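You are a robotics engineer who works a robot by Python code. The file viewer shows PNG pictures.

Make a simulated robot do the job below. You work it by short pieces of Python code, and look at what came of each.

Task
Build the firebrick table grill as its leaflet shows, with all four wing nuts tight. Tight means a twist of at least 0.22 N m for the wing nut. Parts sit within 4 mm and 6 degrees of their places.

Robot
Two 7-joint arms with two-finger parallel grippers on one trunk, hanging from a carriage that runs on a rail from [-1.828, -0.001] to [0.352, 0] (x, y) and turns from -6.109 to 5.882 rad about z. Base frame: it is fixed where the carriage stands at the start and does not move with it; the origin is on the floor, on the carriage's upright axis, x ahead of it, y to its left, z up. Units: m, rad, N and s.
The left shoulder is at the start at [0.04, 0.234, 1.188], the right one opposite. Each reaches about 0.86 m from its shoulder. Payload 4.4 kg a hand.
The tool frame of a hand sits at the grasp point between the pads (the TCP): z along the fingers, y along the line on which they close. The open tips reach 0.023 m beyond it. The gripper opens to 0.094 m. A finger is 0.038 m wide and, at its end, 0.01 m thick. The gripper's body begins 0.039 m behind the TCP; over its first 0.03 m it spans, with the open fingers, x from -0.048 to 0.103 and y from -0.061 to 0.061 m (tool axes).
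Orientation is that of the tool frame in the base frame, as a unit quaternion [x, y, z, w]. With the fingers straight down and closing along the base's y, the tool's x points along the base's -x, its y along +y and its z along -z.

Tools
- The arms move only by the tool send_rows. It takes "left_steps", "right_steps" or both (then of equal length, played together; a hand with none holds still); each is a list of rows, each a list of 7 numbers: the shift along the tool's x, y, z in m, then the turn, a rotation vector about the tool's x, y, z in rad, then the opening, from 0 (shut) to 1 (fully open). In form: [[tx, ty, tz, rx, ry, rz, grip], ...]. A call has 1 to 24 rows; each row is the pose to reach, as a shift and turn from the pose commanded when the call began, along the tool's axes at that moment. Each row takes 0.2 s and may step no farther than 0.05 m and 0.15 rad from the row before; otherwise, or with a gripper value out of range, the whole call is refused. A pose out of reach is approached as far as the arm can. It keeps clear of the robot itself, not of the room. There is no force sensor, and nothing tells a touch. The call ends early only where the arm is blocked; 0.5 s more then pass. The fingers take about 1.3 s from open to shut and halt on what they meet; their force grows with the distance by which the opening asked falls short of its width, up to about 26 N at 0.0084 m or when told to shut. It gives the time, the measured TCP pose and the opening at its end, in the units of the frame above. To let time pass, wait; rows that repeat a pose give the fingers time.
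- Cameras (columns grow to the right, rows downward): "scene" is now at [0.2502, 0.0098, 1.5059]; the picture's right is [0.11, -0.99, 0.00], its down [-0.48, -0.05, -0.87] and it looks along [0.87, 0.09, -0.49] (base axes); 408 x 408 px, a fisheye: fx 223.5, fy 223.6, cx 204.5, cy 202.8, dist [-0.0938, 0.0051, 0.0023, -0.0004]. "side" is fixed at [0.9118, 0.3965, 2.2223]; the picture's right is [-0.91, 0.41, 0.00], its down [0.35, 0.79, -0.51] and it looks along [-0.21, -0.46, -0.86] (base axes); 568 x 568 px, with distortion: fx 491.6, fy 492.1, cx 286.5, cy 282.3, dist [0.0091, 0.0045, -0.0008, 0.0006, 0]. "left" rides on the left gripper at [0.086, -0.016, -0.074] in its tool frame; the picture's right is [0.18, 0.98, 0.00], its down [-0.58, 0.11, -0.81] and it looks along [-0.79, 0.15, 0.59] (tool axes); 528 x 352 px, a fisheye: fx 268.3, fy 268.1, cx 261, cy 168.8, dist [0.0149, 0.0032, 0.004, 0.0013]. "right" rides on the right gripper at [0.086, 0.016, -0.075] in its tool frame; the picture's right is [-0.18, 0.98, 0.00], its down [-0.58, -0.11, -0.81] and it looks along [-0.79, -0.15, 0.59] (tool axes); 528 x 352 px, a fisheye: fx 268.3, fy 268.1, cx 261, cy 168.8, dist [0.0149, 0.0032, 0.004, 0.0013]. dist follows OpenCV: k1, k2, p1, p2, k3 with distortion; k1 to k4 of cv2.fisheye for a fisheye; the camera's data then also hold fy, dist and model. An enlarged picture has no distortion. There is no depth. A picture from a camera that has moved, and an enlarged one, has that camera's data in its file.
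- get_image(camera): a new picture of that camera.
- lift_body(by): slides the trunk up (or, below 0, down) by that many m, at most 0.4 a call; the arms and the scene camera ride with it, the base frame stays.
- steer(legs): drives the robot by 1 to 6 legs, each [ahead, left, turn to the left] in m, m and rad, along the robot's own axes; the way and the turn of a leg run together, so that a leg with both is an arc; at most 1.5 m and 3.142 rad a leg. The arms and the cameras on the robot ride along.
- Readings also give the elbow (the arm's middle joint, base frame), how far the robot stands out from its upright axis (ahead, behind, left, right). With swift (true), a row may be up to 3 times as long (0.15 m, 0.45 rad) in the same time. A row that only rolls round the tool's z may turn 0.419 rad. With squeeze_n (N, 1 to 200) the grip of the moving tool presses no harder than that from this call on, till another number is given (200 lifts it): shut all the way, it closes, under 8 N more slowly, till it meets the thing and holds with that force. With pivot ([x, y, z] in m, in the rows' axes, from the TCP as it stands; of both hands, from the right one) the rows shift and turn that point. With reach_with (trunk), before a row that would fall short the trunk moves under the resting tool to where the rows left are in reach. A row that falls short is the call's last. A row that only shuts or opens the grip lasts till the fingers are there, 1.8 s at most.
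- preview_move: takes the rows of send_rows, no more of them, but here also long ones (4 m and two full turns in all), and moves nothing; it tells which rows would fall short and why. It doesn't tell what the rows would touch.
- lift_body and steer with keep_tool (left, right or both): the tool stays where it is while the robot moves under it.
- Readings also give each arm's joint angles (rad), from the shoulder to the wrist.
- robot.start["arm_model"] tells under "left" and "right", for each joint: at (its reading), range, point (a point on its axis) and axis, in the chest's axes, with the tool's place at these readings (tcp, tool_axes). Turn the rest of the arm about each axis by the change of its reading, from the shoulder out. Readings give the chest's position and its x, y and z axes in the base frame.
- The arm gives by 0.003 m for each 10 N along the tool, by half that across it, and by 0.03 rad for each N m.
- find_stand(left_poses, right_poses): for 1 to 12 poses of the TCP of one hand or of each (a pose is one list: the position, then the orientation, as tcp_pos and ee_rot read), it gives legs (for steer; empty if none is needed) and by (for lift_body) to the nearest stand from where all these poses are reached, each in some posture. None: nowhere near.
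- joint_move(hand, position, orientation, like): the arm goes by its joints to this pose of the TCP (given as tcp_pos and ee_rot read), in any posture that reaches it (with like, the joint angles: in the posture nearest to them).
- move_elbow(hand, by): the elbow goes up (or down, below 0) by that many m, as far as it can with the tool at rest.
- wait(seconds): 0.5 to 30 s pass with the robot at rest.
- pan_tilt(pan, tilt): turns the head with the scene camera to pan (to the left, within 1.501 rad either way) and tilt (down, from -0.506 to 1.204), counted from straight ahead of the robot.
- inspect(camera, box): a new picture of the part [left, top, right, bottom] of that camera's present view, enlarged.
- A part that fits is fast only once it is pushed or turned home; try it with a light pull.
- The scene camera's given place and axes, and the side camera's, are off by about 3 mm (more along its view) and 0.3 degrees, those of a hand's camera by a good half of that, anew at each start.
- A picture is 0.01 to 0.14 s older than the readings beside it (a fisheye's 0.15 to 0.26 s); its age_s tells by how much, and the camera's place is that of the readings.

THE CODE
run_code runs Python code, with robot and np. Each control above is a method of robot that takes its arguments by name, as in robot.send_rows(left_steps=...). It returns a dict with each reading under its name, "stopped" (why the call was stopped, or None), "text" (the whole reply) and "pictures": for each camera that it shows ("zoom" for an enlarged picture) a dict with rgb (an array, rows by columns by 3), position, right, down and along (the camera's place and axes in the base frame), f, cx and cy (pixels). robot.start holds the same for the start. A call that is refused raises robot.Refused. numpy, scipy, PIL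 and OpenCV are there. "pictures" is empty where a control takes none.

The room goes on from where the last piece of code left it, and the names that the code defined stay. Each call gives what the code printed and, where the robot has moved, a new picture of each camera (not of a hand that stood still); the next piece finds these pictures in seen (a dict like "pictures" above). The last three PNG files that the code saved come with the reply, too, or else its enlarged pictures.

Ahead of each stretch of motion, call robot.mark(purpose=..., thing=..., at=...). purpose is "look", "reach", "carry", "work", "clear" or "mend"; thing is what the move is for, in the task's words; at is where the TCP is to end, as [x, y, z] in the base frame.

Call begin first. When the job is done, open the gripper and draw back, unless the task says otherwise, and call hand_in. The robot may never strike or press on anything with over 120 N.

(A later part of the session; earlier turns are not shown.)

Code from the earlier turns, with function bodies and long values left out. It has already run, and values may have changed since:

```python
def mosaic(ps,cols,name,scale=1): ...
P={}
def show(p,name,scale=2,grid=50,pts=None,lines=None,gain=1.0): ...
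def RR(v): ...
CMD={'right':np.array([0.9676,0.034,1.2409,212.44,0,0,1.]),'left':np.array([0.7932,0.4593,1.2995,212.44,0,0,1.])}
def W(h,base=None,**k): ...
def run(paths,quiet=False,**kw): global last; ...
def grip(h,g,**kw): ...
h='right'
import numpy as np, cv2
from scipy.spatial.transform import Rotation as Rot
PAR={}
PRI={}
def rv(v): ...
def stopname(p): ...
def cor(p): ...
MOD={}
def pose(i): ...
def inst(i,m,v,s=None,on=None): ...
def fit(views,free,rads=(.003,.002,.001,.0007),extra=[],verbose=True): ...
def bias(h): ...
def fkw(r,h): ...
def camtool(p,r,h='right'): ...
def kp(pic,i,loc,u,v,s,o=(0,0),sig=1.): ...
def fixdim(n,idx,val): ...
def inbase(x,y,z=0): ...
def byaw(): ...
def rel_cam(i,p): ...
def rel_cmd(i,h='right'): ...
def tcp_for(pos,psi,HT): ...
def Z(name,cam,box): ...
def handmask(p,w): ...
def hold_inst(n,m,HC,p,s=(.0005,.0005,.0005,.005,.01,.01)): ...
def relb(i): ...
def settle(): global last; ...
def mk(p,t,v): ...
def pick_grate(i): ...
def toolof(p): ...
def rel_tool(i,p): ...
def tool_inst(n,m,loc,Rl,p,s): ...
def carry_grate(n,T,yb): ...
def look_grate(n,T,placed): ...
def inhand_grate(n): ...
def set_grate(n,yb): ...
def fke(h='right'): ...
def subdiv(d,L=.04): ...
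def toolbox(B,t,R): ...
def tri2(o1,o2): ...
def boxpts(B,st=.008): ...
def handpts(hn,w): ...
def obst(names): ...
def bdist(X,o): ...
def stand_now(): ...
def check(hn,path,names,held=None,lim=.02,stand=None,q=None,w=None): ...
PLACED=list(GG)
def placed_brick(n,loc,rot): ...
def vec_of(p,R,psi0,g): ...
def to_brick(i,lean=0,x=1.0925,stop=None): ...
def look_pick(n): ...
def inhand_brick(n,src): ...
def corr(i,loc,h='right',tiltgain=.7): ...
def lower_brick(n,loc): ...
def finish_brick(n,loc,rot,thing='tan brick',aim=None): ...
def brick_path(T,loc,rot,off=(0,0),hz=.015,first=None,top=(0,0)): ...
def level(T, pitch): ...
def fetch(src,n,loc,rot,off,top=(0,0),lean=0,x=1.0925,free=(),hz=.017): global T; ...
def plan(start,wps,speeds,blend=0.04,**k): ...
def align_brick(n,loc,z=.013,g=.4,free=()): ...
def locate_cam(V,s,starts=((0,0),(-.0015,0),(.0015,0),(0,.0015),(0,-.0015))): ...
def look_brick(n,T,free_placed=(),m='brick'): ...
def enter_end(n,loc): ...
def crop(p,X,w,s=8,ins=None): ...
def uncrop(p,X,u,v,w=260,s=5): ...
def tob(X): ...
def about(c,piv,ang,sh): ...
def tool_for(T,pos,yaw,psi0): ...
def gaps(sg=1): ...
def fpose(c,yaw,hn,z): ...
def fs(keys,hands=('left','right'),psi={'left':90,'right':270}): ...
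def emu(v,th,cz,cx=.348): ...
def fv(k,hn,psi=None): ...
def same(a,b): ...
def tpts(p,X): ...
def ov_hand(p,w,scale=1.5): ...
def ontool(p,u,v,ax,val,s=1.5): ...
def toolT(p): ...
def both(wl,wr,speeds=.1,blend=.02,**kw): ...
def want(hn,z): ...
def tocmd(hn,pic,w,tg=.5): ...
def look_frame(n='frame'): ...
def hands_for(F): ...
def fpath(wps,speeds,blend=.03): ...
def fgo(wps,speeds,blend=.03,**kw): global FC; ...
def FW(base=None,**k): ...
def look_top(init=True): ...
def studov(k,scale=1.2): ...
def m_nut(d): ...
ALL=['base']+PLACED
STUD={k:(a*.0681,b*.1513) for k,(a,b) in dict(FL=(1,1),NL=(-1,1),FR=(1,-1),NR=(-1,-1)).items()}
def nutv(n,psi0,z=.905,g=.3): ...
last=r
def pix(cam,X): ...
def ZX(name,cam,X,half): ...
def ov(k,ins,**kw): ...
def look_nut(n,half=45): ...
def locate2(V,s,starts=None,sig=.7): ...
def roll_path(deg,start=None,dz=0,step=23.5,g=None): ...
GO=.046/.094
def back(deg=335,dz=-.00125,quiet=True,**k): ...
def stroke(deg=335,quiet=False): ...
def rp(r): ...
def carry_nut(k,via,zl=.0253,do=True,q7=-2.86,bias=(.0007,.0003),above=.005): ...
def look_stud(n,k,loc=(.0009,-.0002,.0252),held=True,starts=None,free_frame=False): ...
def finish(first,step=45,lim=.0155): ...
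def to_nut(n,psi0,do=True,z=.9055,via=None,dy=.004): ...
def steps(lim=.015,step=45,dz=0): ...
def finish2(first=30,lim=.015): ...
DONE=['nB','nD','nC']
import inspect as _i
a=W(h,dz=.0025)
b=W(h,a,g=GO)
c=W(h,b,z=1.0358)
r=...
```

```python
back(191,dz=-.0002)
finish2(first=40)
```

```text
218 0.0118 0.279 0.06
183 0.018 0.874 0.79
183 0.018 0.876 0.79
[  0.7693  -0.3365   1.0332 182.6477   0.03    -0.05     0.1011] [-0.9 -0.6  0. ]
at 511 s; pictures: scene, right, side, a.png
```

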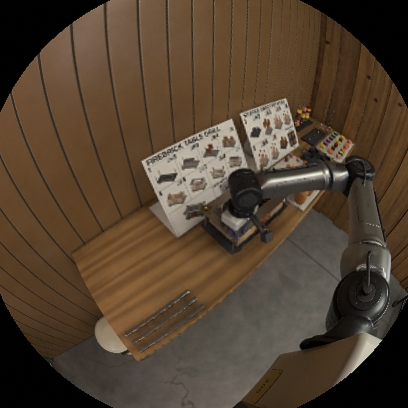

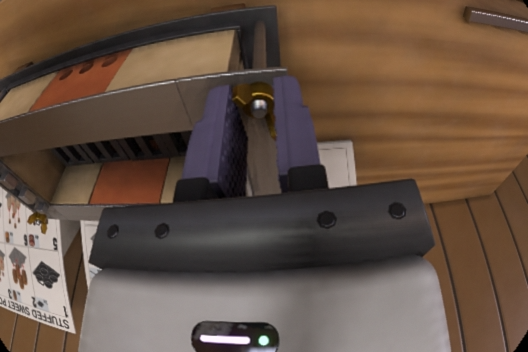

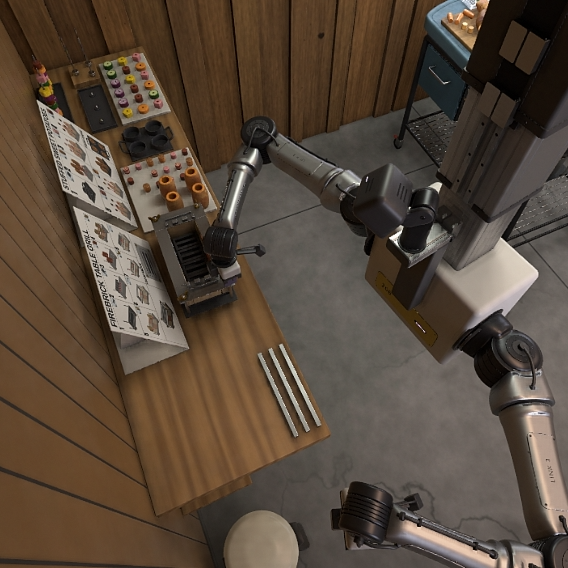

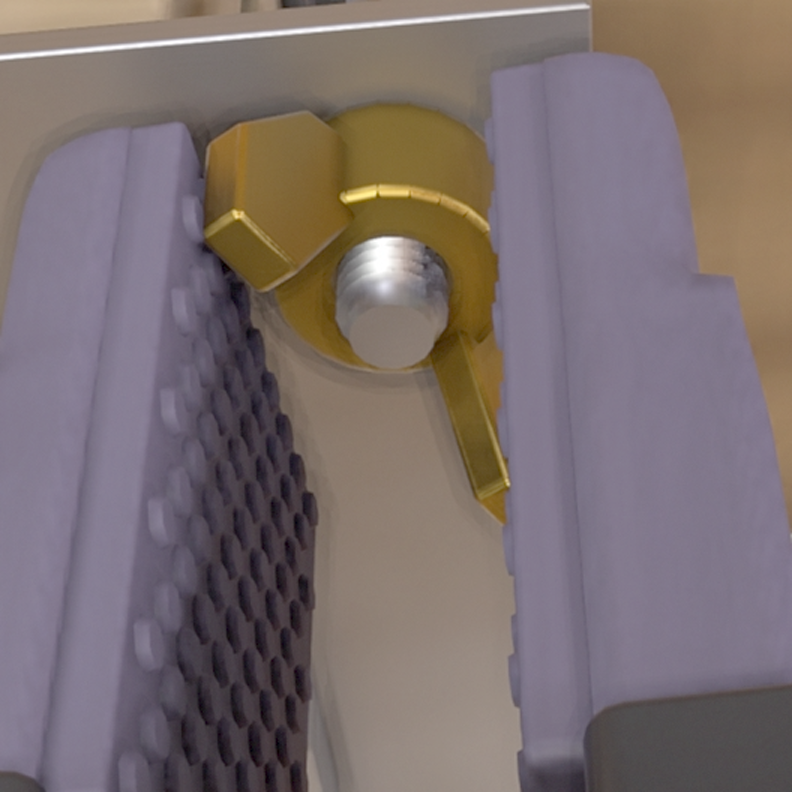

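```python
DONE.append('nA')
X=inbase(*STUD['NL'],.0903);inst('nA','nut',[*X,np.radians(CMD[h][3]+27),0,0],[.001,.001,.0005,.1,.02,.02])
Z('l1','scene',[150,130,260,240]);Z('l2','side',[70,205,190,375])
ZX('b1','side',pose('r2')[0],60);ZX('b2','scene',pose('r2')[0],55)
mosaic([show(P['l1'],None,2),show(P['l2'],None,1.5),ov('b1',['r1','r2','r3']),ov('b2',['r1','r2','r3'])],2,'a.png')
for n in ['r1','r2','r3']: print(n,np.round(PAR['p_'+n],4))
print(PAR['d_bar'],np.round(PAR['p_FR'],4));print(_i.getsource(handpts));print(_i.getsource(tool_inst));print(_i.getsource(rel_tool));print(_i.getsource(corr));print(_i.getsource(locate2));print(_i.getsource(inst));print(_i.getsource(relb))
```

```text
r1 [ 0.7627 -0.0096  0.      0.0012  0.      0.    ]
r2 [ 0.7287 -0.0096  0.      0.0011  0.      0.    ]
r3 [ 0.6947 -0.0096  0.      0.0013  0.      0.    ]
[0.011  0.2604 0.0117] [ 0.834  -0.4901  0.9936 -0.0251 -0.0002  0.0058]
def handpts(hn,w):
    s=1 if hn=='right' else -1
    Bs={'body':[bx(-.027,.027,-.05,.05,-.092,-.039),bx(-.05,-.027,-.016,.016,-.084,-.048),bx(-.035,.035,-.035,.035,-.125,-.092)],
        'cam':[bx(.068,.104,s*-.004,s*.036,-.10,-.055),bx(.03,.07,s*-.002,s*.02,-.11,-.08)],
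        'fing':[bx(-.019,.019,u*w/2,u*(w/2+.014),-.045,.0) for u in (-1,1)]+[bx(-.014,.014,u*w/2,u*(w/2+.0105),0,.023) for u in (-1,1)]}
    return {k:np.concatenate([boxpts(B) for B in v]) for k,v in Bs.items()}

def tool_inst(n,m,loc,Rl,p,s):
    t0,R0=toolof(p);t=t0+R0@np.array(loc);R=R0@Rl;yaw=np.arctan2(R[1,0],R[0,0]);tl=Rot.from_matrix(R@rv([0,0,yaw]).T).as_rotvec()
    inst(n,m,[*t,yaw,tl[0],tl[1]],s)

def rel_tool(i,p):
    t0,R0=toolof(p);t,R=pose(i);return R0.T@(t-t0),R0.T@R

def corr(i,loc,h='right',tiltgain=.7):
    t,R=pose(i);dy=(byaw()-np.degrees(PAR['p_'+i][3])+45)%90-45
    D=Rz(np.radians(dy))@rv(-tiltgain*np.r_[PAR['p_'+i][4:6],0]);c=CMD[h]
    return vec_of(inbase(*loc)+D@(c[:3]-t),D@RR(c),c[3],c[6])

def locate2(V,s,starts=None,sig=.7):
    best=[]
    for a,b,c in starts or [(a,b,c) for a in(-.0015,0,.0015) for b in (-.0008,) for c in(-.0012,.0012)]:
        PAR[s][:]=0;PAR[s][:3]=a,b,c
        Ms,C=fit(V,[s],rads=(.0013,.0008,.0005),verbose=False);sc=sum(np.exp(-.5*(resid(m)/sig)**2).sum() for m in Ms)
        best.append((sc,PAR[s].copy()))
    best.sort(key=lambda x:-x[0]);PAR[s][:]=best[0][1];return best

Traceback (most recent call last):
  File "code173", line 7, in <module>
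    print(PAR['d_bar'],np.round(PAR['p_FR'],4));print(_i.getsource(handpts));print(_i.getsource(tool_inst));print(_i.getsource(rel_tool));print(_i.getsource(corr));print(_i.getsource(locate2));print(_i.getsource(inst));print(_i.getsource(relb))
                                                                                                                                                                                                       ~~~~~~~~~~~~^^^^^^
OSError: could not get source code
at 511 s; pictures: a.png
```

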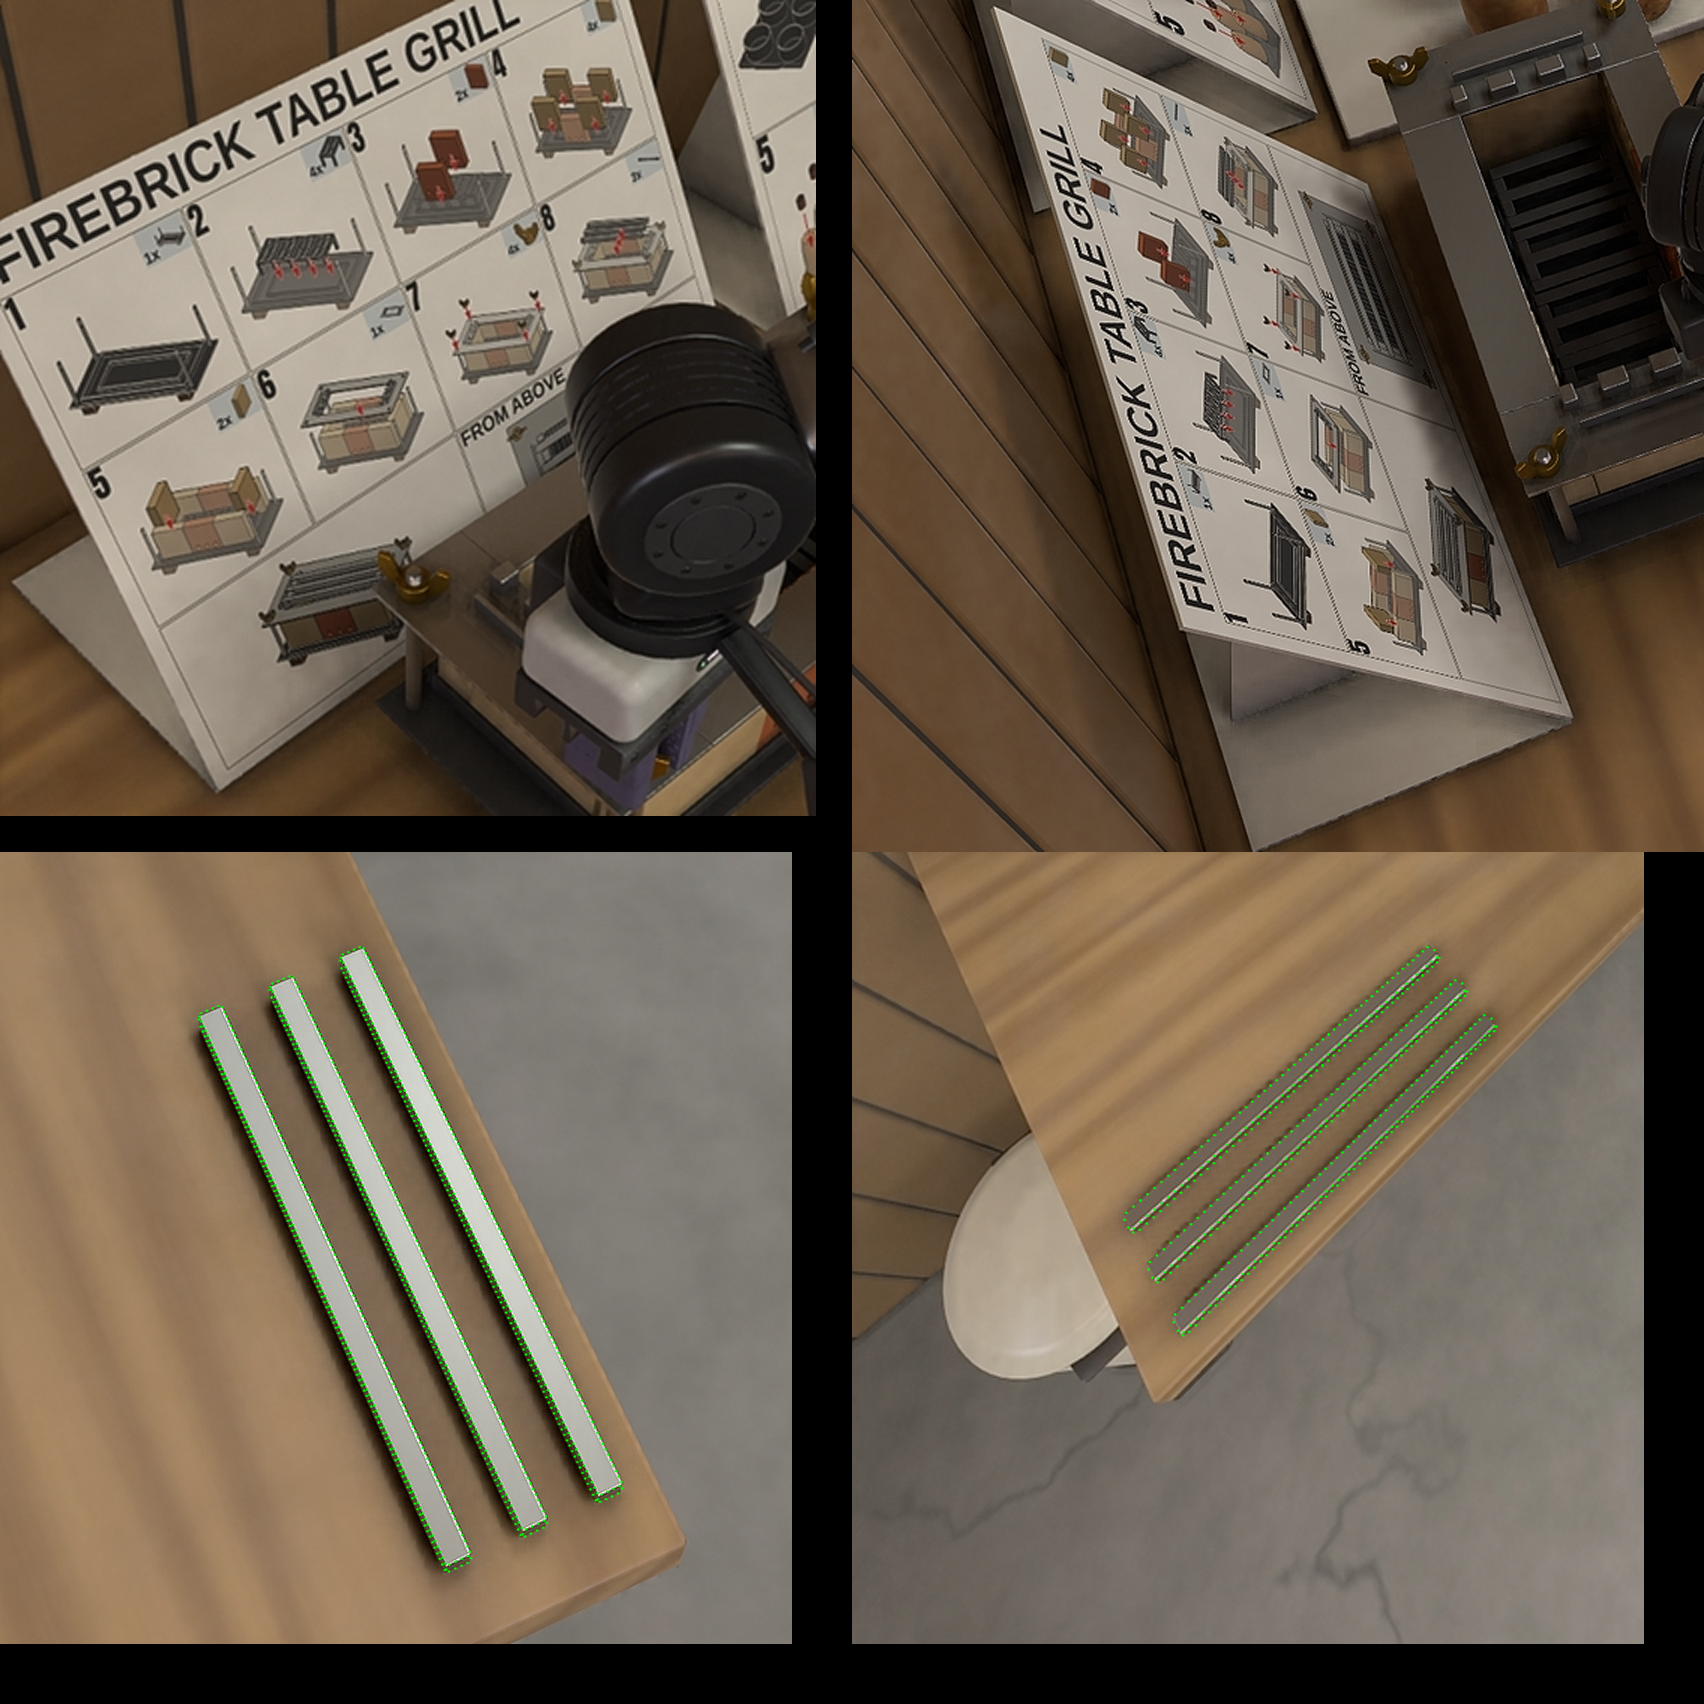

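```python
BARS=['r1','r2','r3'];SLOT={'r1':.0311,'r2':0.,'r3':-.0311};SET=[]
print(pose('r1')[0],pose('FR')[0],MOD['bar'](PAR['d_bar'])['B'])
GB=.26
def barv(n,z=.9062,g=GB):
    t,R=pose(n);return np.r_[t[:2],z,270+np.degrees(PAR['p_'+n][3]),0,-.05,g]
def slotX(n,z=0):
    t,R=pose('FR');return t+R@np.array([SLOT[n],0,z])
v=barv('r1');a=W(h,g=GB)
wps=[W(h,a,z=1.068),W(h,v,y=-.20,z=1.06,psi=235),W(h,v,z=.965),v]
path=np.vstack([a,plan(a,wps,[.12,.26,.24,.08],[.015,.08,.025])])
print(np.round(path,3))
q=check(h,path[2:],ALL+DONE+['r2','r3'],lim=.02)
vs=W(h,v,p=slotX('r1')+[0,0,.03],psi=268.5,g=0)
print(vs,np.round(check(h,plan(v,[W(h,v,z=1.07),W(h,vs,z=1.07),vs],.2),ALL+DONE,lim=.03,q=q,w=.024),2))
print(robot.start['arm_model']['right'][-1] if isinstance(robot.start['arm_model']['right'],list) else list(robot.start['arm_model']['right'].keys()))
```

```text
[ 0.7627 -0.0096  0.88  ] [ 0.834  -0.4901  0.9936] [[[np.float64(-0.005479123478577065), np.float64(-0.13021270312634414), 0], [np.float64(0.005479123478577065), np.float64(0.13021270312634414), np.float64(0.011680907689954173)]]]
[[  0.769  -0.336   1.033 182.648   0.03   -0.05    0.26 ]
 [  0.769  -0.336   1.042 182.648   0.03   -0.05    0.26 ]
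 [  0.769  -0.332   1.065 184.34    0.029  -0.05    0.26 ]
 [  0.768  -0.315   1.067 190.912   0.025  -0.05    0.26 ]
 [  0.767  -0.295   1.066 198.588   0.021  -0.05    0.26 ]
 [  0.766  -0.275   1.064 206.275   0.016  -0.05    0.26 ]
 [  0.765  -0.254   1.063 213.966   0.012  -0.05    0.26 ]
 [  0.765  -0.232   1.06  221.658   0.008  -0.05    0.26 ]
 [  0.764  -0.208   1.054 229.351   0.005  -0.05    0.26 ]
 [  0.763  -0.179   1.046 237.043   0.002  -0.05    0.26 ]
 [  0.763  -0.146   1.033 244.736   0.     -0.05    0.26 ]
 [  0.763  -0.105   1.013 252.425   0.     -0.05    0.26 ]
 [  0.763  -0.064   0.992 260.112   0.     -0.05    0.26 ]
 [  0.763  -0.024   0.972 267.321   0.     -0.05    0.26 ]
 [  0.763  -0.01    0.947 269.973   0.     -0.05    0.26 ]
 [  0.763  -0.01    0.931 270.07    0.     -0.05    0.26 ]
 [  0.763  -0.01    0.915 270.07    0.     -0.05    0.26 ]
 [  0.763  -0.01    0.906 270.07    0.     -0.05    0.26 ]]
ikerr 0.000 q [ 1.09  0.53 -1.6   1.94  1.09 -1.48  0.04] n 16 ['fing-table 3@15', 'fing-r2 6@15']
ikerr 0.000 q [ 1.21  1.46 -1.4   1.65  1.51 -1.38 -1.18] n 20 ['fing-table 11@0', 'fing-B5 9@19', 'fing-FR 5@19']
[  0.865   -0.4909   1.0234 268.5      0.      -0.05     0.    ] [ 1.21  1.46 -1.4   1.65  1.51 -1.38 -1.18]
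['at', 'range', 'point', 'axis', 'slides', 'tcp', 'tool_axes']
at 511 s; pictures: none, as the robot has not moved
```

```python
def look_bar(n,held=False,show_=True):
    Z('h1','right',[160,0,370,200]);Z('h2','right',[0,0,528,352]);X=pose(n)[0]+[0,0,.006]
    ZX('h3','side',X,62);ZX('h4','scene',X,58)
    s=stopname(P['h1']);cor(P['h1']);PRI[s]=(np.zeros(6),np.array([.0015]*3+[.002]*3))
    oth=[m for m in BARS if m not in SET]
    fit([(P['h1'],oth,[]),(P['h2'],oth,[])],[s],rads=(.003,.002,.001,.0006),verbose=False)
    t,R=toolT(P['h1']);m=vec_of(t,R,CMD[h][3],0)
    print('true-cmd',np.round((m-CMD[h])[:3]*1e3,1),np.round((m-CMD[h])[3:6],2),'fk',fke(),'bar in tool',np.round(R.T@(pose(n)[0]-t)*1e3,1))
    mosaic([ov(k,oth) for k in ['h1','h2','h3','h4']],2,'a.png')
mk('clear','wing nut',wps[0]);run({h:path[:1]},quiet=True,squeeze_n=200)
mk('reach','grill bar',v);run({h:path[1:]});settle();look_bar('r1')
```

```text
t=515.7 n=17 right cmd [  0.7627  -0.0096   0.9062 270.0699   0.      -0.05     0.26  ] err mm [ 0.2 -1.2  0.7] deg [-0.08 -0.03 -0.15] w 0.025 q [1.084, 0.529, -1.587, 1.946, 1.082, -1.487, 0.04] el [0.7459, -0.3333, 1.1115] chest 1.2694
true-cmd [ 0.8 -0.6 -3.2] [-0.21  0.02  0.27] fk [-0.5 -1.  -0.2] bar in tool [-0.6  0.7 23. ]
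at 516 s; pictures: scene, right, side, a.png
```

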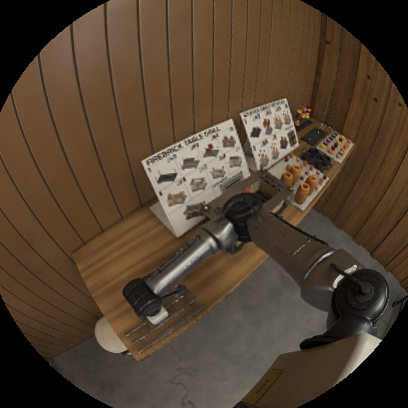

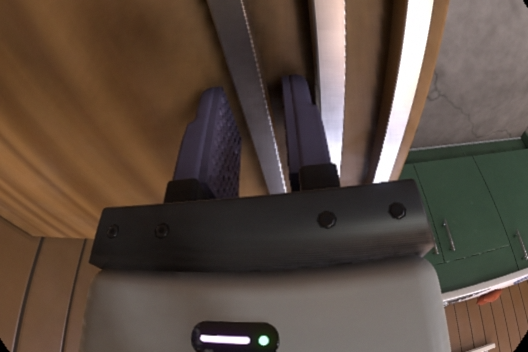

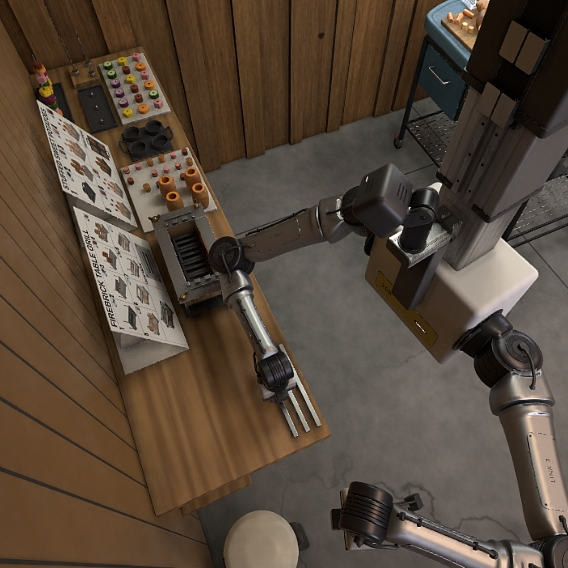

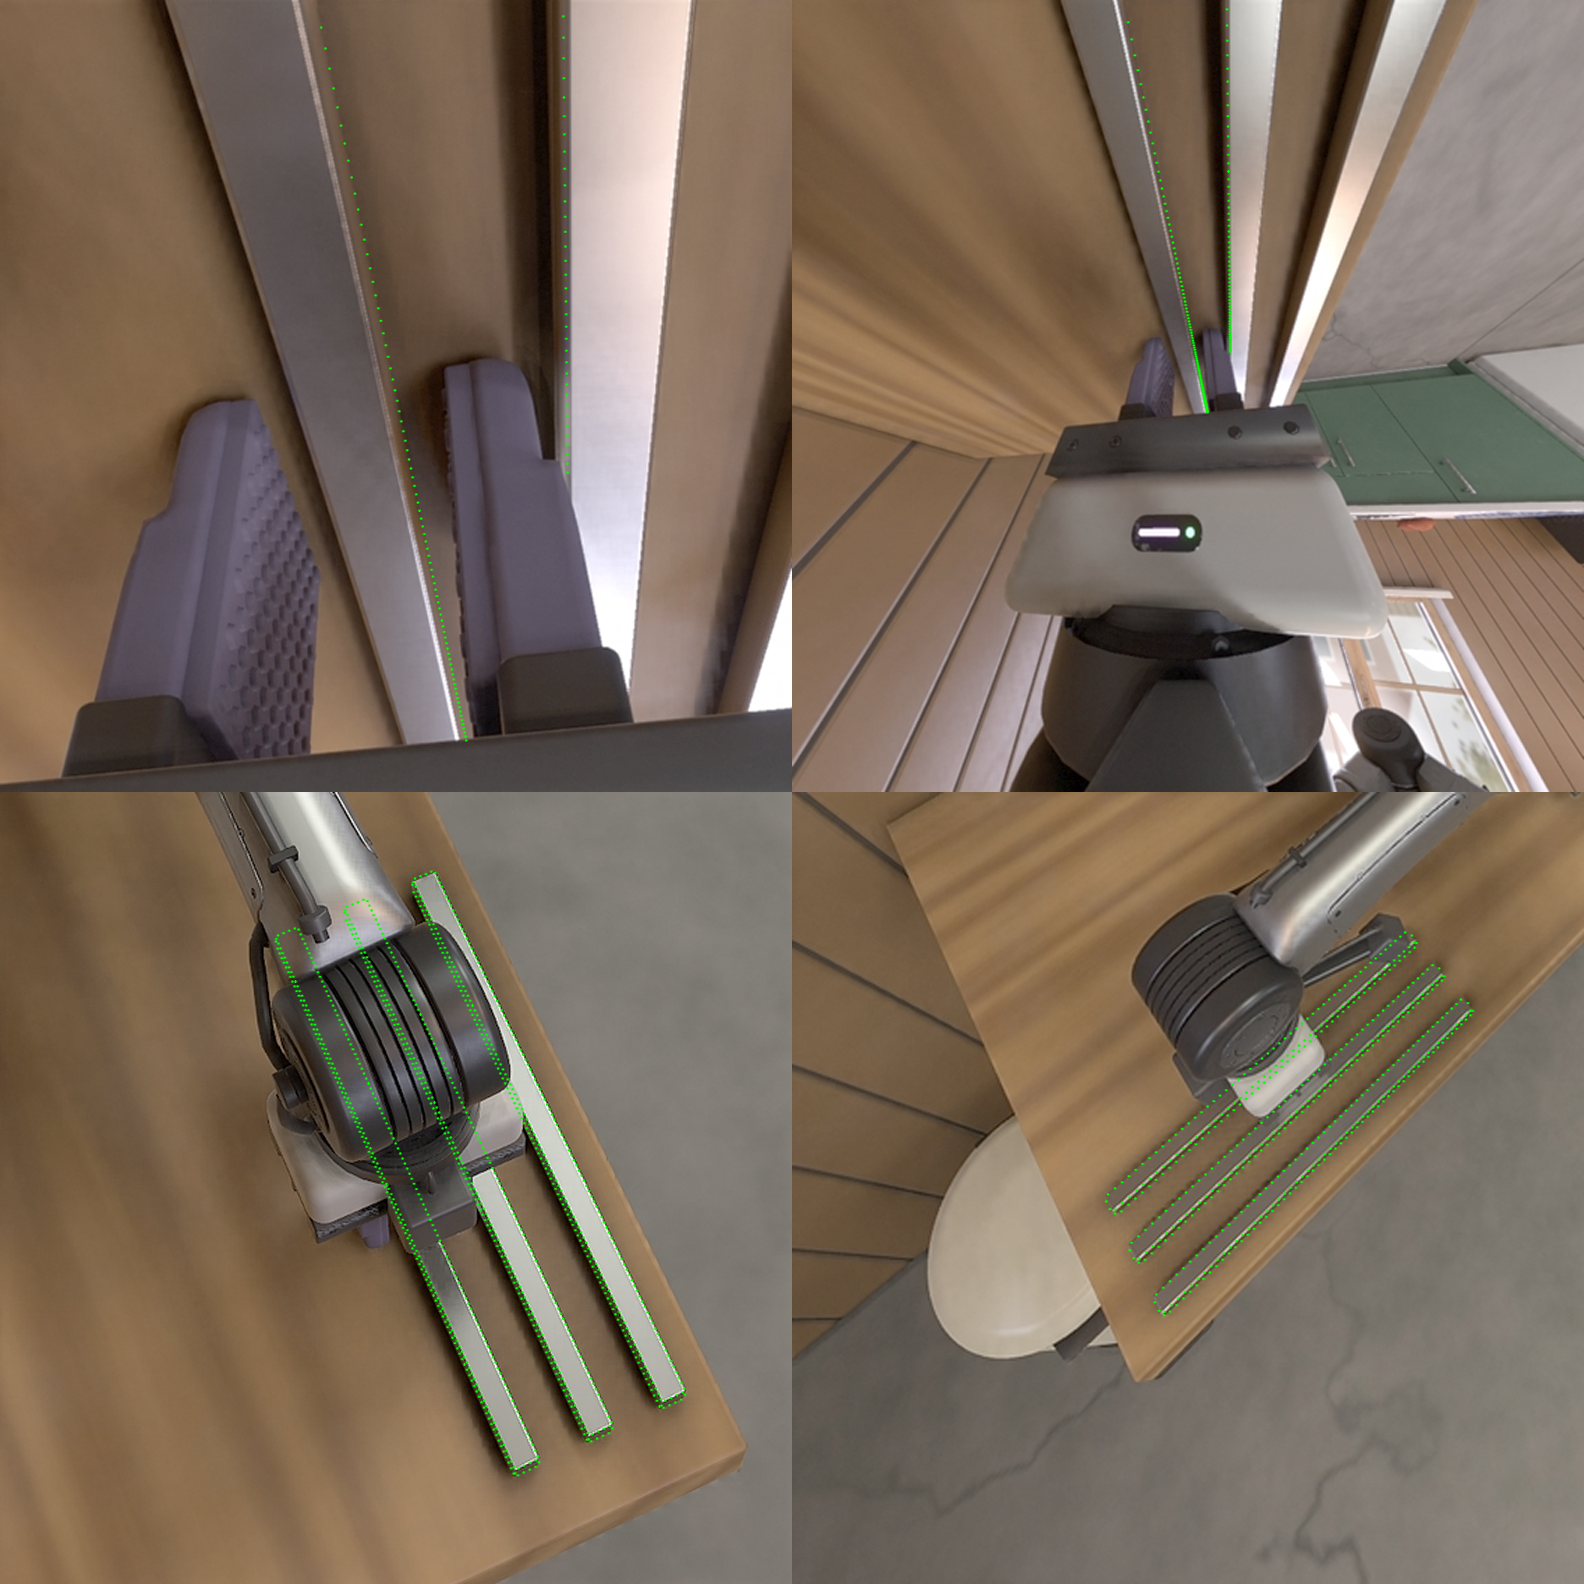

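```python
M_=MOD['bar'](PAR['d_bar'])
for k,v_ in M_.items(): print(k,type(v_),np.shape(v_) if not isinstance(v_,dict) else v_.keys())
print(np.round(np.array(M_['E'][0] if 'E' in M_ else 0,dtype=object).tolist(),4) if 0 else M_.get('E',[0])[0])
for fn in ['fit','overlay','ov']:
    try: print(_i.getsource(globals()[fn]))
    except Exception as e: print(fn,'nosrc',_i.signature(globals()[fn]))
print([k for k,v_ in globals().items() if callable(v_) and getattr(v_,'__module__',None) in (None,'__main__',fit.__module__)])
```

```text
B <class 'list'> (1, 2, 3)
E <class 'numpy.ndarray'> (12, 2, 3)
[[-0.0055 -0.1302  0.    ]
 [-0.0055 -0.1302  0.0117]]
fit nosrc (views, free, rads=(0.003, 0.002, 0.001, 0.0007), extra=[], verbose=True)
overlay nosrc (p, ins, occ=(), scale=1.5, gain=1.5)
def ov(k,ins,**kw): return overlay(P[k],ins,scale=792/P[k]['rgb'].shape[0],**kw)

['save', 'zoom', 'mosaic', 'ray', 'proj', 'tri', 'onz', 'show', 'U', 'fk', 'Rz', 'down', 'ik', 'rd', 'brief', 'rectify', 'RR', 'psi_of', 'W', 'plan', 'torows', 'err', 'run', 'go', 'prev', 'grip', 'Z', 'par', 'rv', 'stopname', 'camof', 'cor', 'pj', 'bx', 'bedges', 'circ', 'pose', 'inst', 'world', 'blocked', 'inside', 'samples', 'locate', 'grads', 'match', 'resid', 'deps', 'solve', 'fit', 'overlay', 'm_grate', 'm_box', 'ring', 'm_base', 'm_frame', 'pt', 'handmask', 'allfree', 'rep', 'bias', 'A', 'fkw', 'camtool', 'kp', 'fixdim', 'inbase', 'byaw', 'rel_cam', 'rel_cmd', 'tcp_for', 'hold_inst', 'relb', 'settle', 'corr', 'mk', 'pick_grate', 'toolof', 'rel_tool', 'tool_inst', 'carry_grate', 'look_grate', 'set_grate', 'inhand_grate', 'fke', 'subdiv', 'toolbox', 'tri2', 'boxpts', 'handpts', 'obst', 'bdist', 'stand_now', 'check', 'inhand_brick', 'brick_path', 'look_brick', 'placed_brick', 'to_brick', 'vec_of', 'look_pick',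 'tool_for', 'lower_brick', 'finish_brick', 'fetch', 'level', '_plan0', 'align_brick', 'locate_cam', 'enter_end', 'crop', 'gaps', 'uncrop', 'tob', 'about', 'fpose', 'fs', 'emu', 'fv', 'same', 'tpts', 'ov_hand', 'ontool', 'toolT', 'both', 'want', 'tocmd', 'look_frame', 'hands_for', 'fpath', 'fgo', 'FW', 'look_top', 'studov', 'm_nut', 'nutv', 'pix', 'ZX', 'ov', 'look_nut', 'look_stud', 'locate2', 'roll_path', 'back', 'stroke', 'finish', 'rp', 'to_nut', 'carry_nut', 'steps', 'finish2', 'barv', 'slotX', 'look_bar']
at 516 s; pictures: none, as the robot has not moved
```

```python
_mbar0=MOD['bar']
def m_bar(d):
    M=dict(_mbar0(d));E=[]
    for a,b in M['E']:
        n=13 if abs(a[1]-b[1])>.1 else 1
        E+=[[a+(b-a)*i/n,a+(b-a)*(i+1)/n] for i in range(n)]
    M['E']=np.array(E);return M
MOD['bar']=m_bar
PAR[stopname(P['h1'])][:]=0
look_bar('r1')
```

```text
true-cmd [-0.1 -0.5  0.6] [-0.2   0.07  0.31] fk [-0.5 -1.  -0.2] bar in tool [-0.5 -0.2 26.8]
at 516 s; pictures: a.png
```

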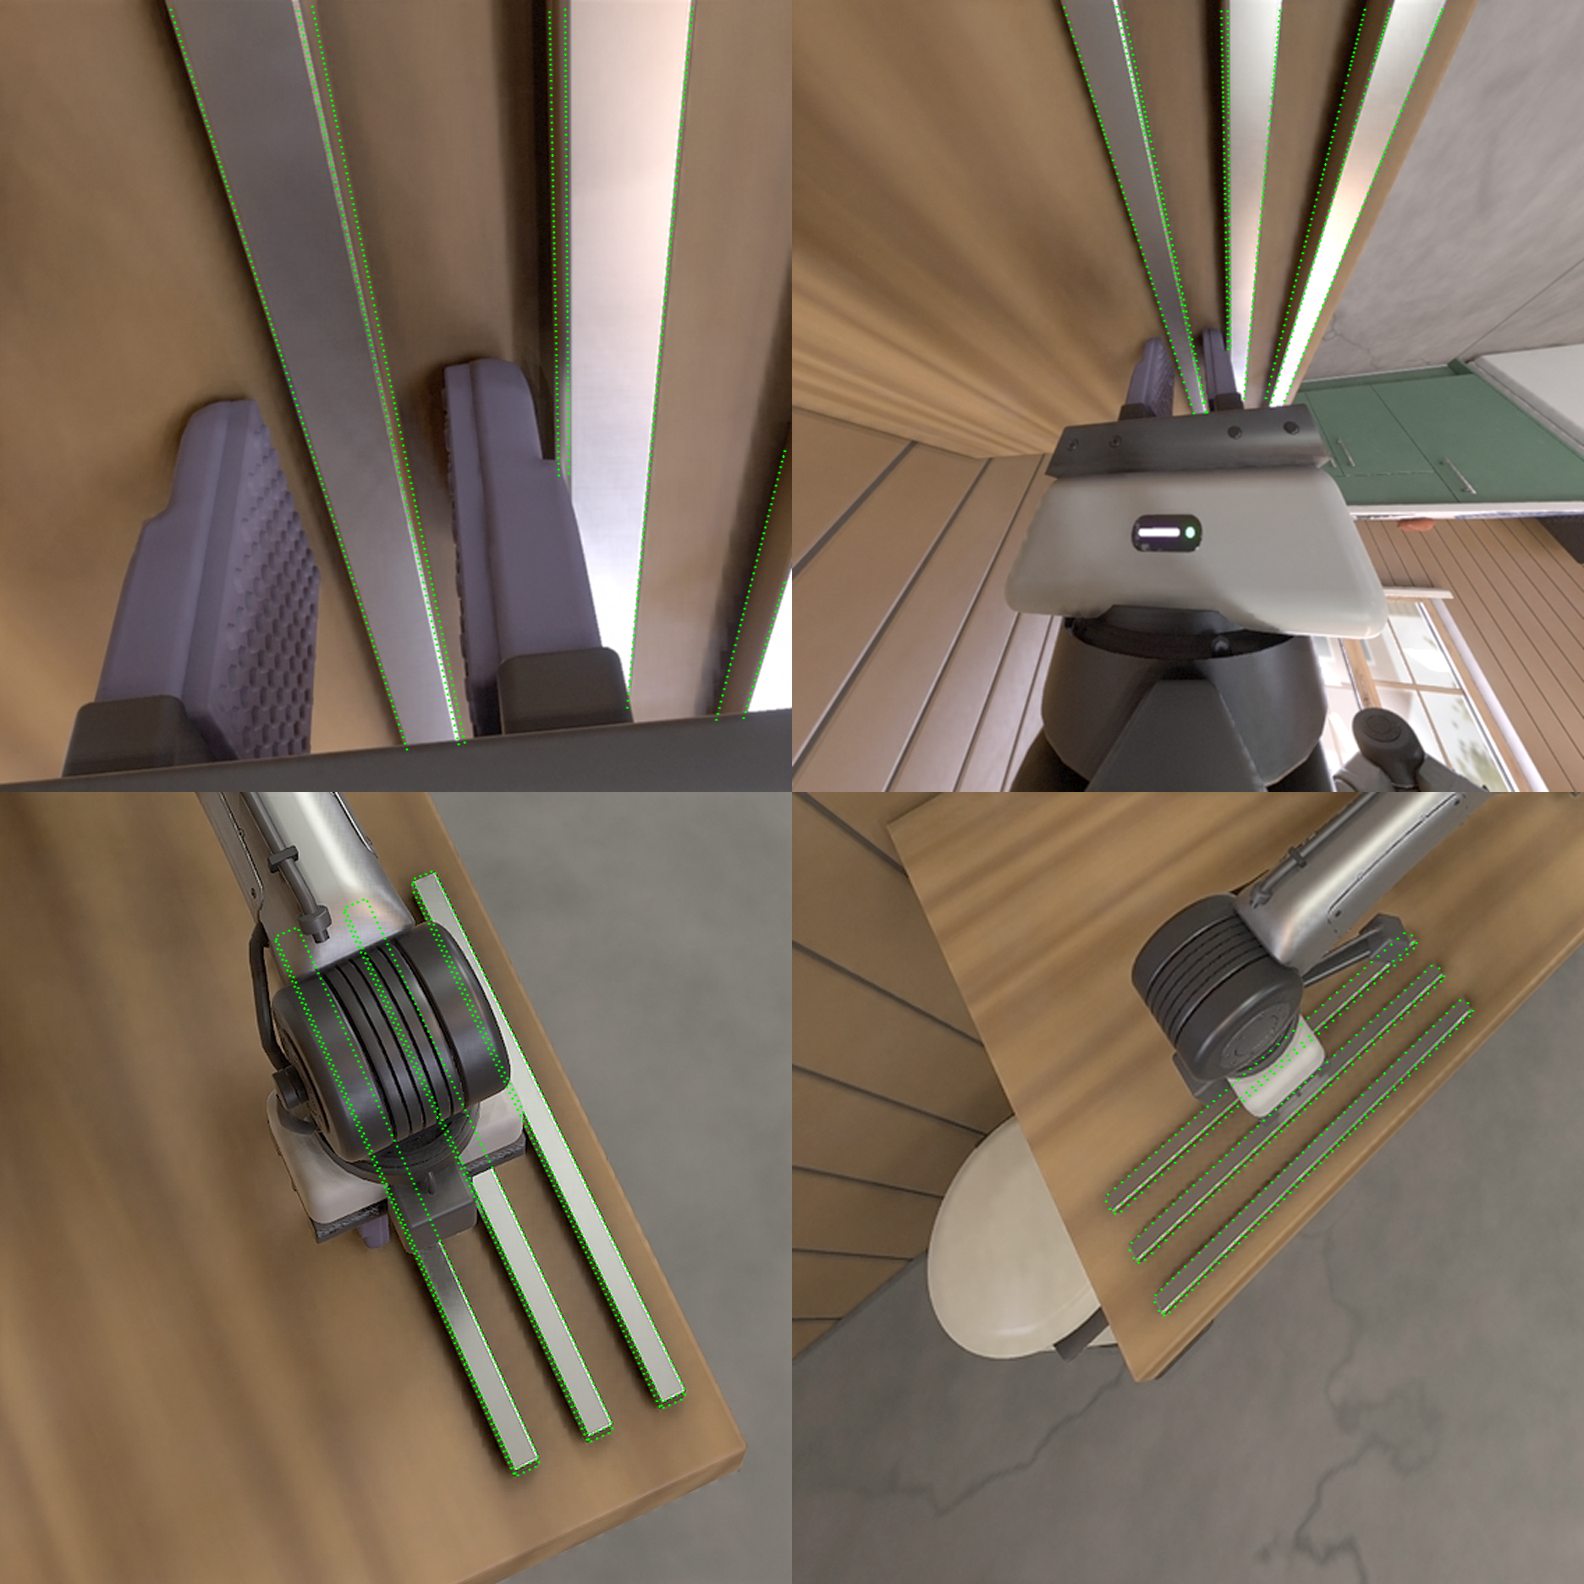

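```python
def carry_bar(n,loc,do=True,bias=(0,0,0),zh=.0175):
    c=W(h,g=0);yaw=np.degrees(PAR['p_FR'][3]);X=slotX(n)
    vt=W(h,c,psi=270+yaw);vt[:3]=X+[0,0,zh]-RR(vt)@np.array(loc)-np.array(bias)
    wps=[W(h,c,dz=.075,dy=-.0),W(h,c,x=c[0]+.25*(vt[0]-c[0]),y=-.13,z=1.068),W(h,vt,z=1.068),vt]
    path=plan(c,wps,[.15,.24,.24,.07],[.035,.06,.02])
    check(h,path,ALL+DONE+[m for m in BARS if m!=n],held=('bar',np.array(loc),RR(c).T@pose(n)[1],.011),lim=.02)
    print(np.round(path[:,:4],3).tolist() if not do else len(path))
    if do: mk('carry','grill bar',W(h,vt,dz=-.016));run({h:path});settle()
    return path
LOC=np.array([-.0005,-.0002,.0268])
p=carry_bar('r1',LOC,do=False)
```

```text
ikerr 0.000 q [ 1.23  1.46 -1.39  1.66  1.52 -1.42 -1.18] n 16 ['fing-table 12@0', 'fing-FR 19@15', 'fing-r2 13@0', 'held-table 8@0', 'held-B2 19@15', 'held-B1 19@15', 'held-FR 6@15']
[[0.763, -0.01, 0.915, 270.07], [0.763, -0.01, 0.941, 270.07], [0.764, -0.015, 0.973, 270.07], [0.77, -0.043, 1.005, 270.07], [0.778, -0.081, 1.033, 270.07], [0.787, -0.122, 1.056, 270.031], [0.796, -0.168, 1.067, 269.906], [0.806, -0.214, 1.068, 269.717], [0.816, -0.261, 1.068, 269.522], [0.826, -0.308, 1.068, 269.326], [0.836, -0.355, 1.068, 269.13], [0.846, -0.402, 1.068, 268.934], [0.856, -0.449, 1.068, 268.739], [0.863, -0.485, 1.064, 268.588], [0.865, -0.491, 1.046, 268.562], [0.865, -0.491, 1.038, 268.562]]
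at 516 s; pictures: none, as the robot has not moved
```

```python
def look_slot(n,loc):
    X=slotX(n,.01);t,R=pose('FR')
    Z('k1','right',[160,0,370,200]);Z('k2','right',[0,0,230,230]);Z('k3','right',[298,0,528,230])
    for j,sg in (('p',1),('m',-1)):
        ZX('ks'+j,'side',t+R@np.array([SLOT[n]*.6,sg*.118,.01]),22);ZX('kc'+j,'scene',t+R@np.array([SLOT[n]*.6,sg*.118,.01]),18)
    s=stopname(P['k1']);cor(P['k1']);PRI[s]=(np.zeros(6),np.array([.0015]*3+[.002]*3));PAR[s][:]=0
    def put():
        t,R=toolT(P['k1']);m=vec_of(t,R,CMD[h][3],0)
        Rb=R@RR(np.r_[0,0,0,270,0,0,0]).T;yw=np.arctan2(Rb[1,0],Rb[0,0]);tl=Rot.from_matrix(Rb@rv([0,0,yw]).T).as_rotvec()
        inst(n,'bar',[*(t+R@np.array(loc)),yw,tl[0],tl[1]],[.001,.001,.0005,.006,.01,.01]);return t,R,m
    put();V=[(P[j],['FR']+PLACED+SET,[n]) for j in ['k1','k2','k3']]
    B_=locate2(V,s,[(a,b,0) for a in(-.001,.001) for b in (-.002,-.0005,.001)])
    print([(round(sc),np.round(p_[:3]*1e3,1).tolist()) for sc,p_ in B_[:3]])
    t,R,m=put();print('true-cmd',np.round((m-CMD[h])[:3]*1e3,1),np.round((m-CMD[h])[3:6],2),'fk',fke())
    barrel(n);fit([(P['k1'],[n],[])],['p_'+n],rads=(.0015,.001,.0006));barrel(n)
    mosaic([ov(j,[n]+ALL) for j in ['k1','k2','ksp','kcp','ksm','kcm']],2,'a.png')
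def barrel(n):
    tf,Rf=pose('FR');t,R=pose(n)
    E=[np.round((Rf.T@(t+R@np.array([0,y,0])-tf)-[SLOT[n],y,.0015])*1e3,1).tolist() for y in (.116,0,-.116)]
    print(n,'+y end, middle, -y end rel. slot',E)
r=grip(h,0);assert .007<r['right_width']<.014
p=carry_bar('r1',LOC)
print(PLACED)
look_slot('r1',LOC)
```

```text
t=516.9 n=1 right cmd [  0.7627  -0.0096   0.9062 270.0699   0.      -0.05     0.    ] err mm [ 0.3 -1.3  0.8] deg [ 0.08 -0.03 -0.15] w 0.0117 q [1.084, 0.531, -1.587, 1.946, 1.082, -1.487, 0.04] el [0.7459, -0.3333, 1.1115] chest 1.2694
ikerr 0.000 q [ 1.23  1.46 -1.39  1.66  1.52 -1.42 -1.18] n 16 ['fing-table 12@0', 'fing-FR 19@15', 'fing-r2 13@0', 'held-table 8@0', 'held-B2 19@15', 'held-B1 19@15', 'held-FR 6@15']
16
t=520.5 n=16 right cmd [  0.8648  -0.4914   1.0377 268.5616   0.      -0.05     0.    ] err mm [-3.   2.4  1.3] deg [0.16 0.05 0.3 ] w 0.0117 q [1.15, 1.466, -1.304, 1.672, 1.515, -1.424, -1.178] el [0.55, -0.5771, 1.2512] chest 1.2701
['G1', 'G2', 'G3', 'G4', 'B5', 'B7', 'B6', 'B8', 'B4', 'B3', 'B2', 'B1', 'FR']
[(730, [-1.2, -0.4, -0.5]), (541, [-1.2, -0.2, 0.3]), (502, [0.3, -0.2, -0.8])]
true-cmd [-0.9  2.7 -0.9] [0.24 0.26 0.14] fk [-2.   3.1  0.9]
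r1 +y end, middle, -y end rel. slot [[-1.6, 2.8, 15.7], [-1.2, 2.8, 15.1], [-0.7, 2.8, 14.5]]
k1:r1 129/147 1.0;
r1 +y end, middle, -y end rel. slot [[-1.6, 2.8, 15.5], [-1.3, 2.8, 15.2], [-0.9, 2.8, 14.9]]
at 521 s; pictures: scene, right, side
```

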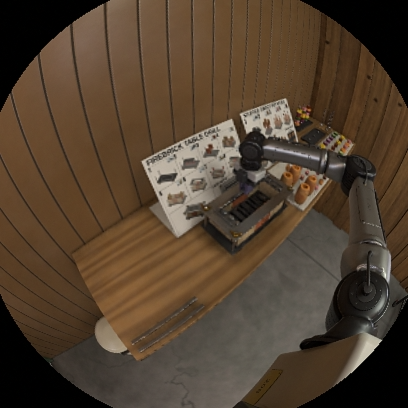

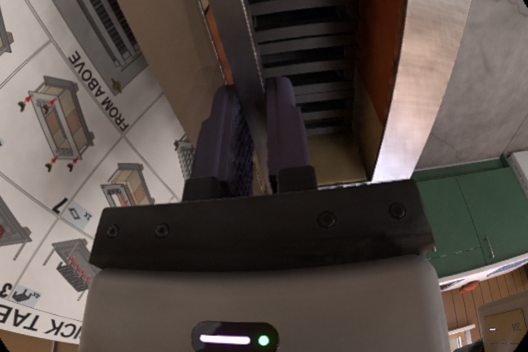

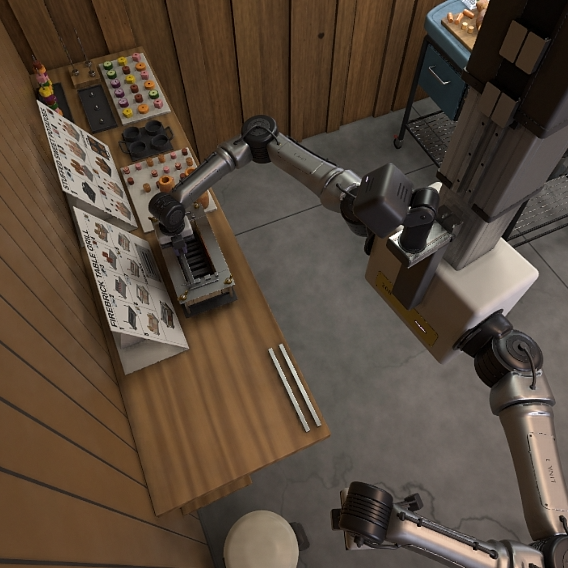

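```python
n='r1';mosaic([ov(j,[n]+ALL) for j in ['k1','ksp','kcp','kcm']],2,'a.png')
```

```text
at 521 s; pictures: a.png
```

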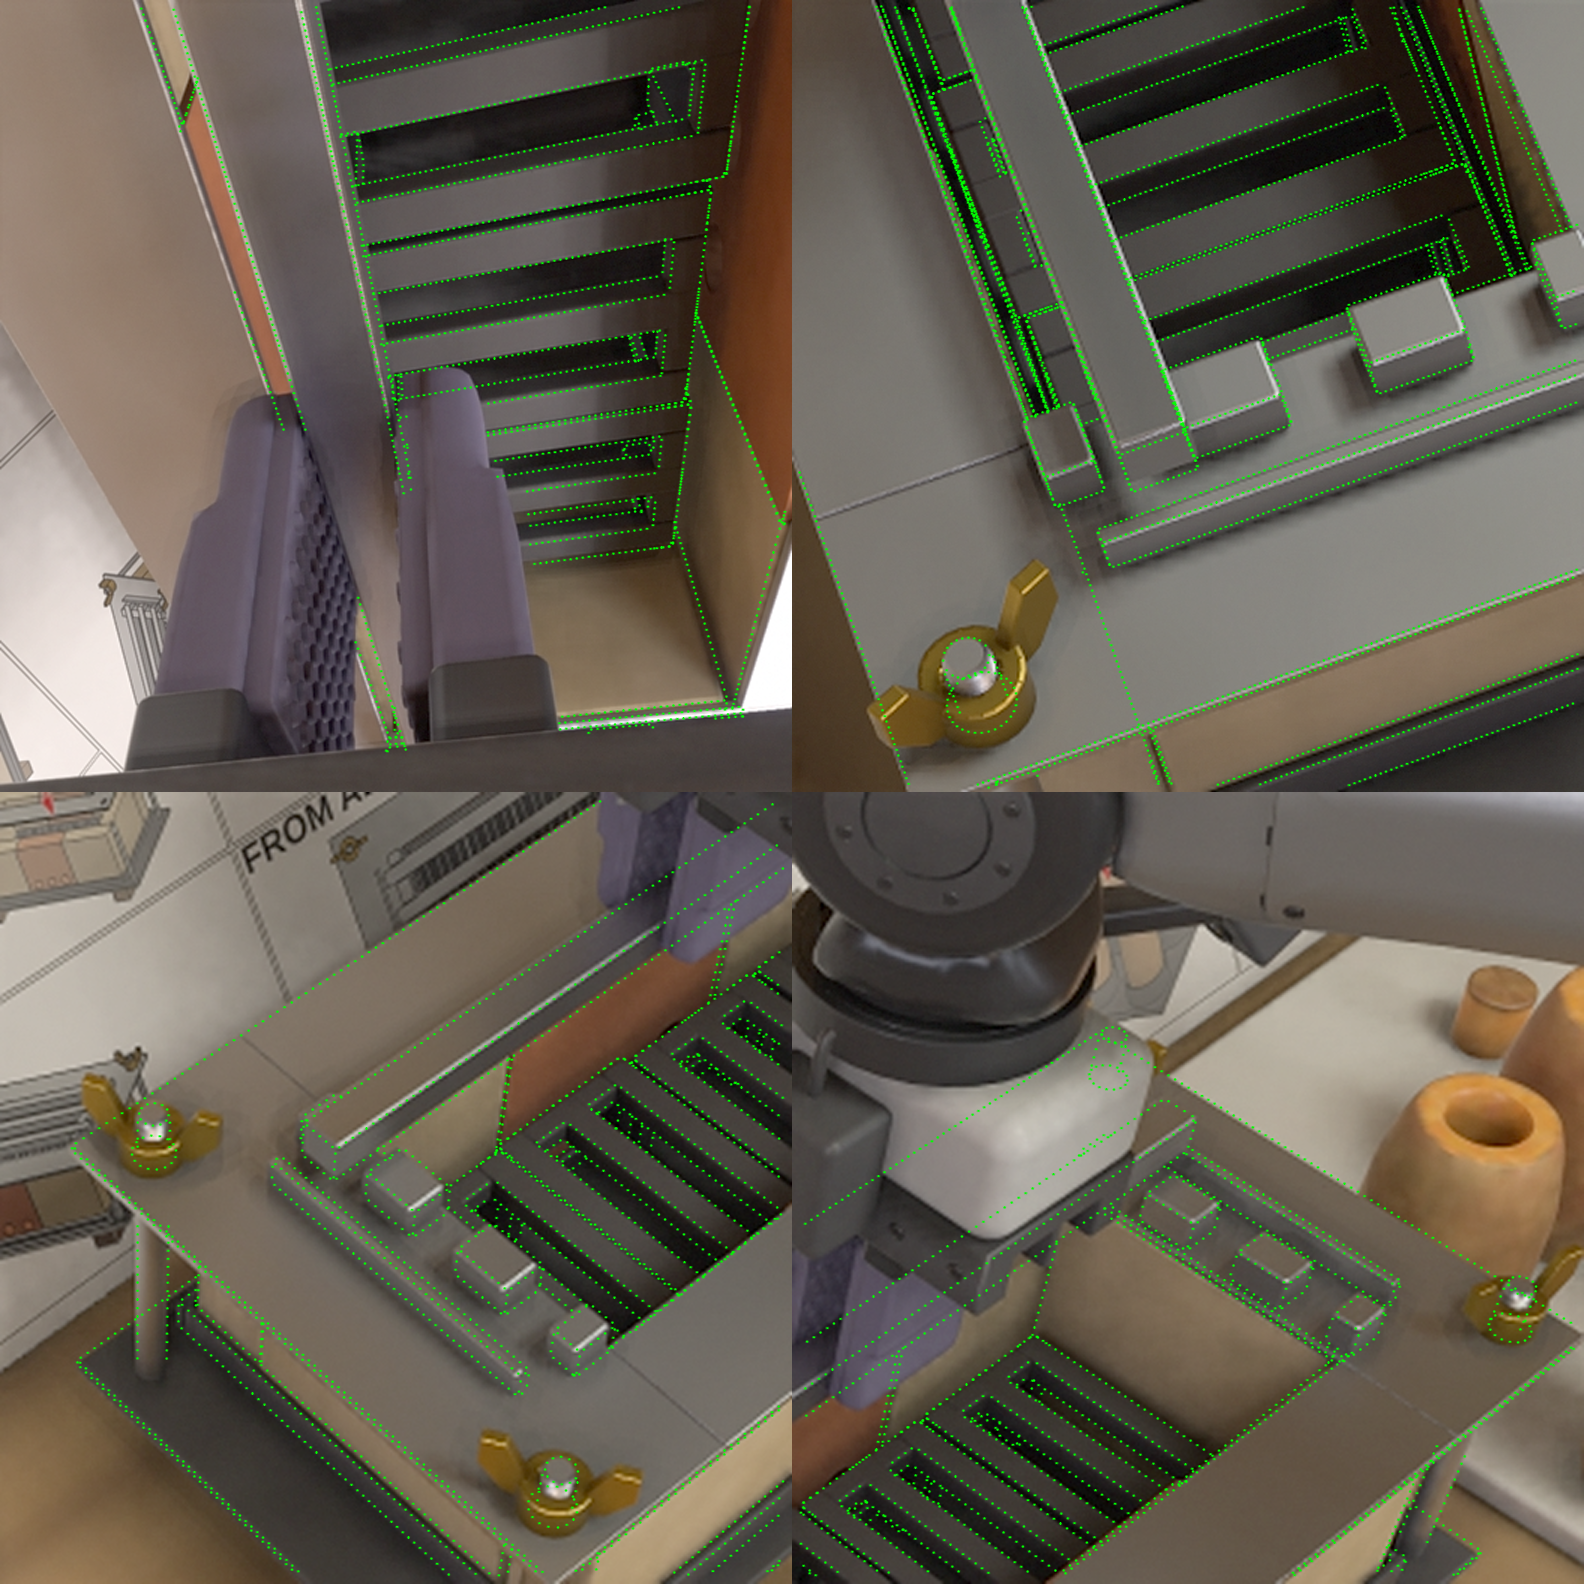

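```python
def refine_bar(n):
    s2=stopname(P['kcp']);cor(P['kcp'])
    if s2 in PAR:
        PRI[s2]=(np.zeros(6),np.array([.0015]*3+[.002]*3))
        fit([(P[j],['FR','base']+SET,[n]) for j in ['kcp','kcm']],[s2],rads=(.003,.002,.001),verbose=False);print('scene stop',np.round(PAR[s2]*1e3,1))
    PRI['p_'+n]=(PAR['p_'+n].copy(),np.array([.001,.002,.0007,.006,.01,.01]))
    fit([(P[j],[n],['FR']) for j in ['k1','ksp','kcp','kcm']],['p_'+n],rads=(.002,.0013,.0008));barrel(n)
    mosaic([ov(j,[n,'FR']+SET) for j in ['k1','ksp','kcp','kcm']],2,'a.png')
print(stopname(P['kcp']),stopname(P['ksp']))
refine_bar('r1')
```

```text
st_scene_0.5620_-0.0256_1.5593 None
scene stop [ 0.6 -0.9 -0.1 -1.   0.3  0.6]
k1:r1 130/148 0.4; ksp:r1 195/206 0.9; kcp:r1 93/120 0.7; kcm:r1 35/96 0.8;
r1 +y end, middle, -y end rel. slot [[-1.3, 1.8, 16.1], [-1.5, 1.8, 15.6], [-1.6, 1.8, 15.1]]
at 521 s; pictures: a.png
```

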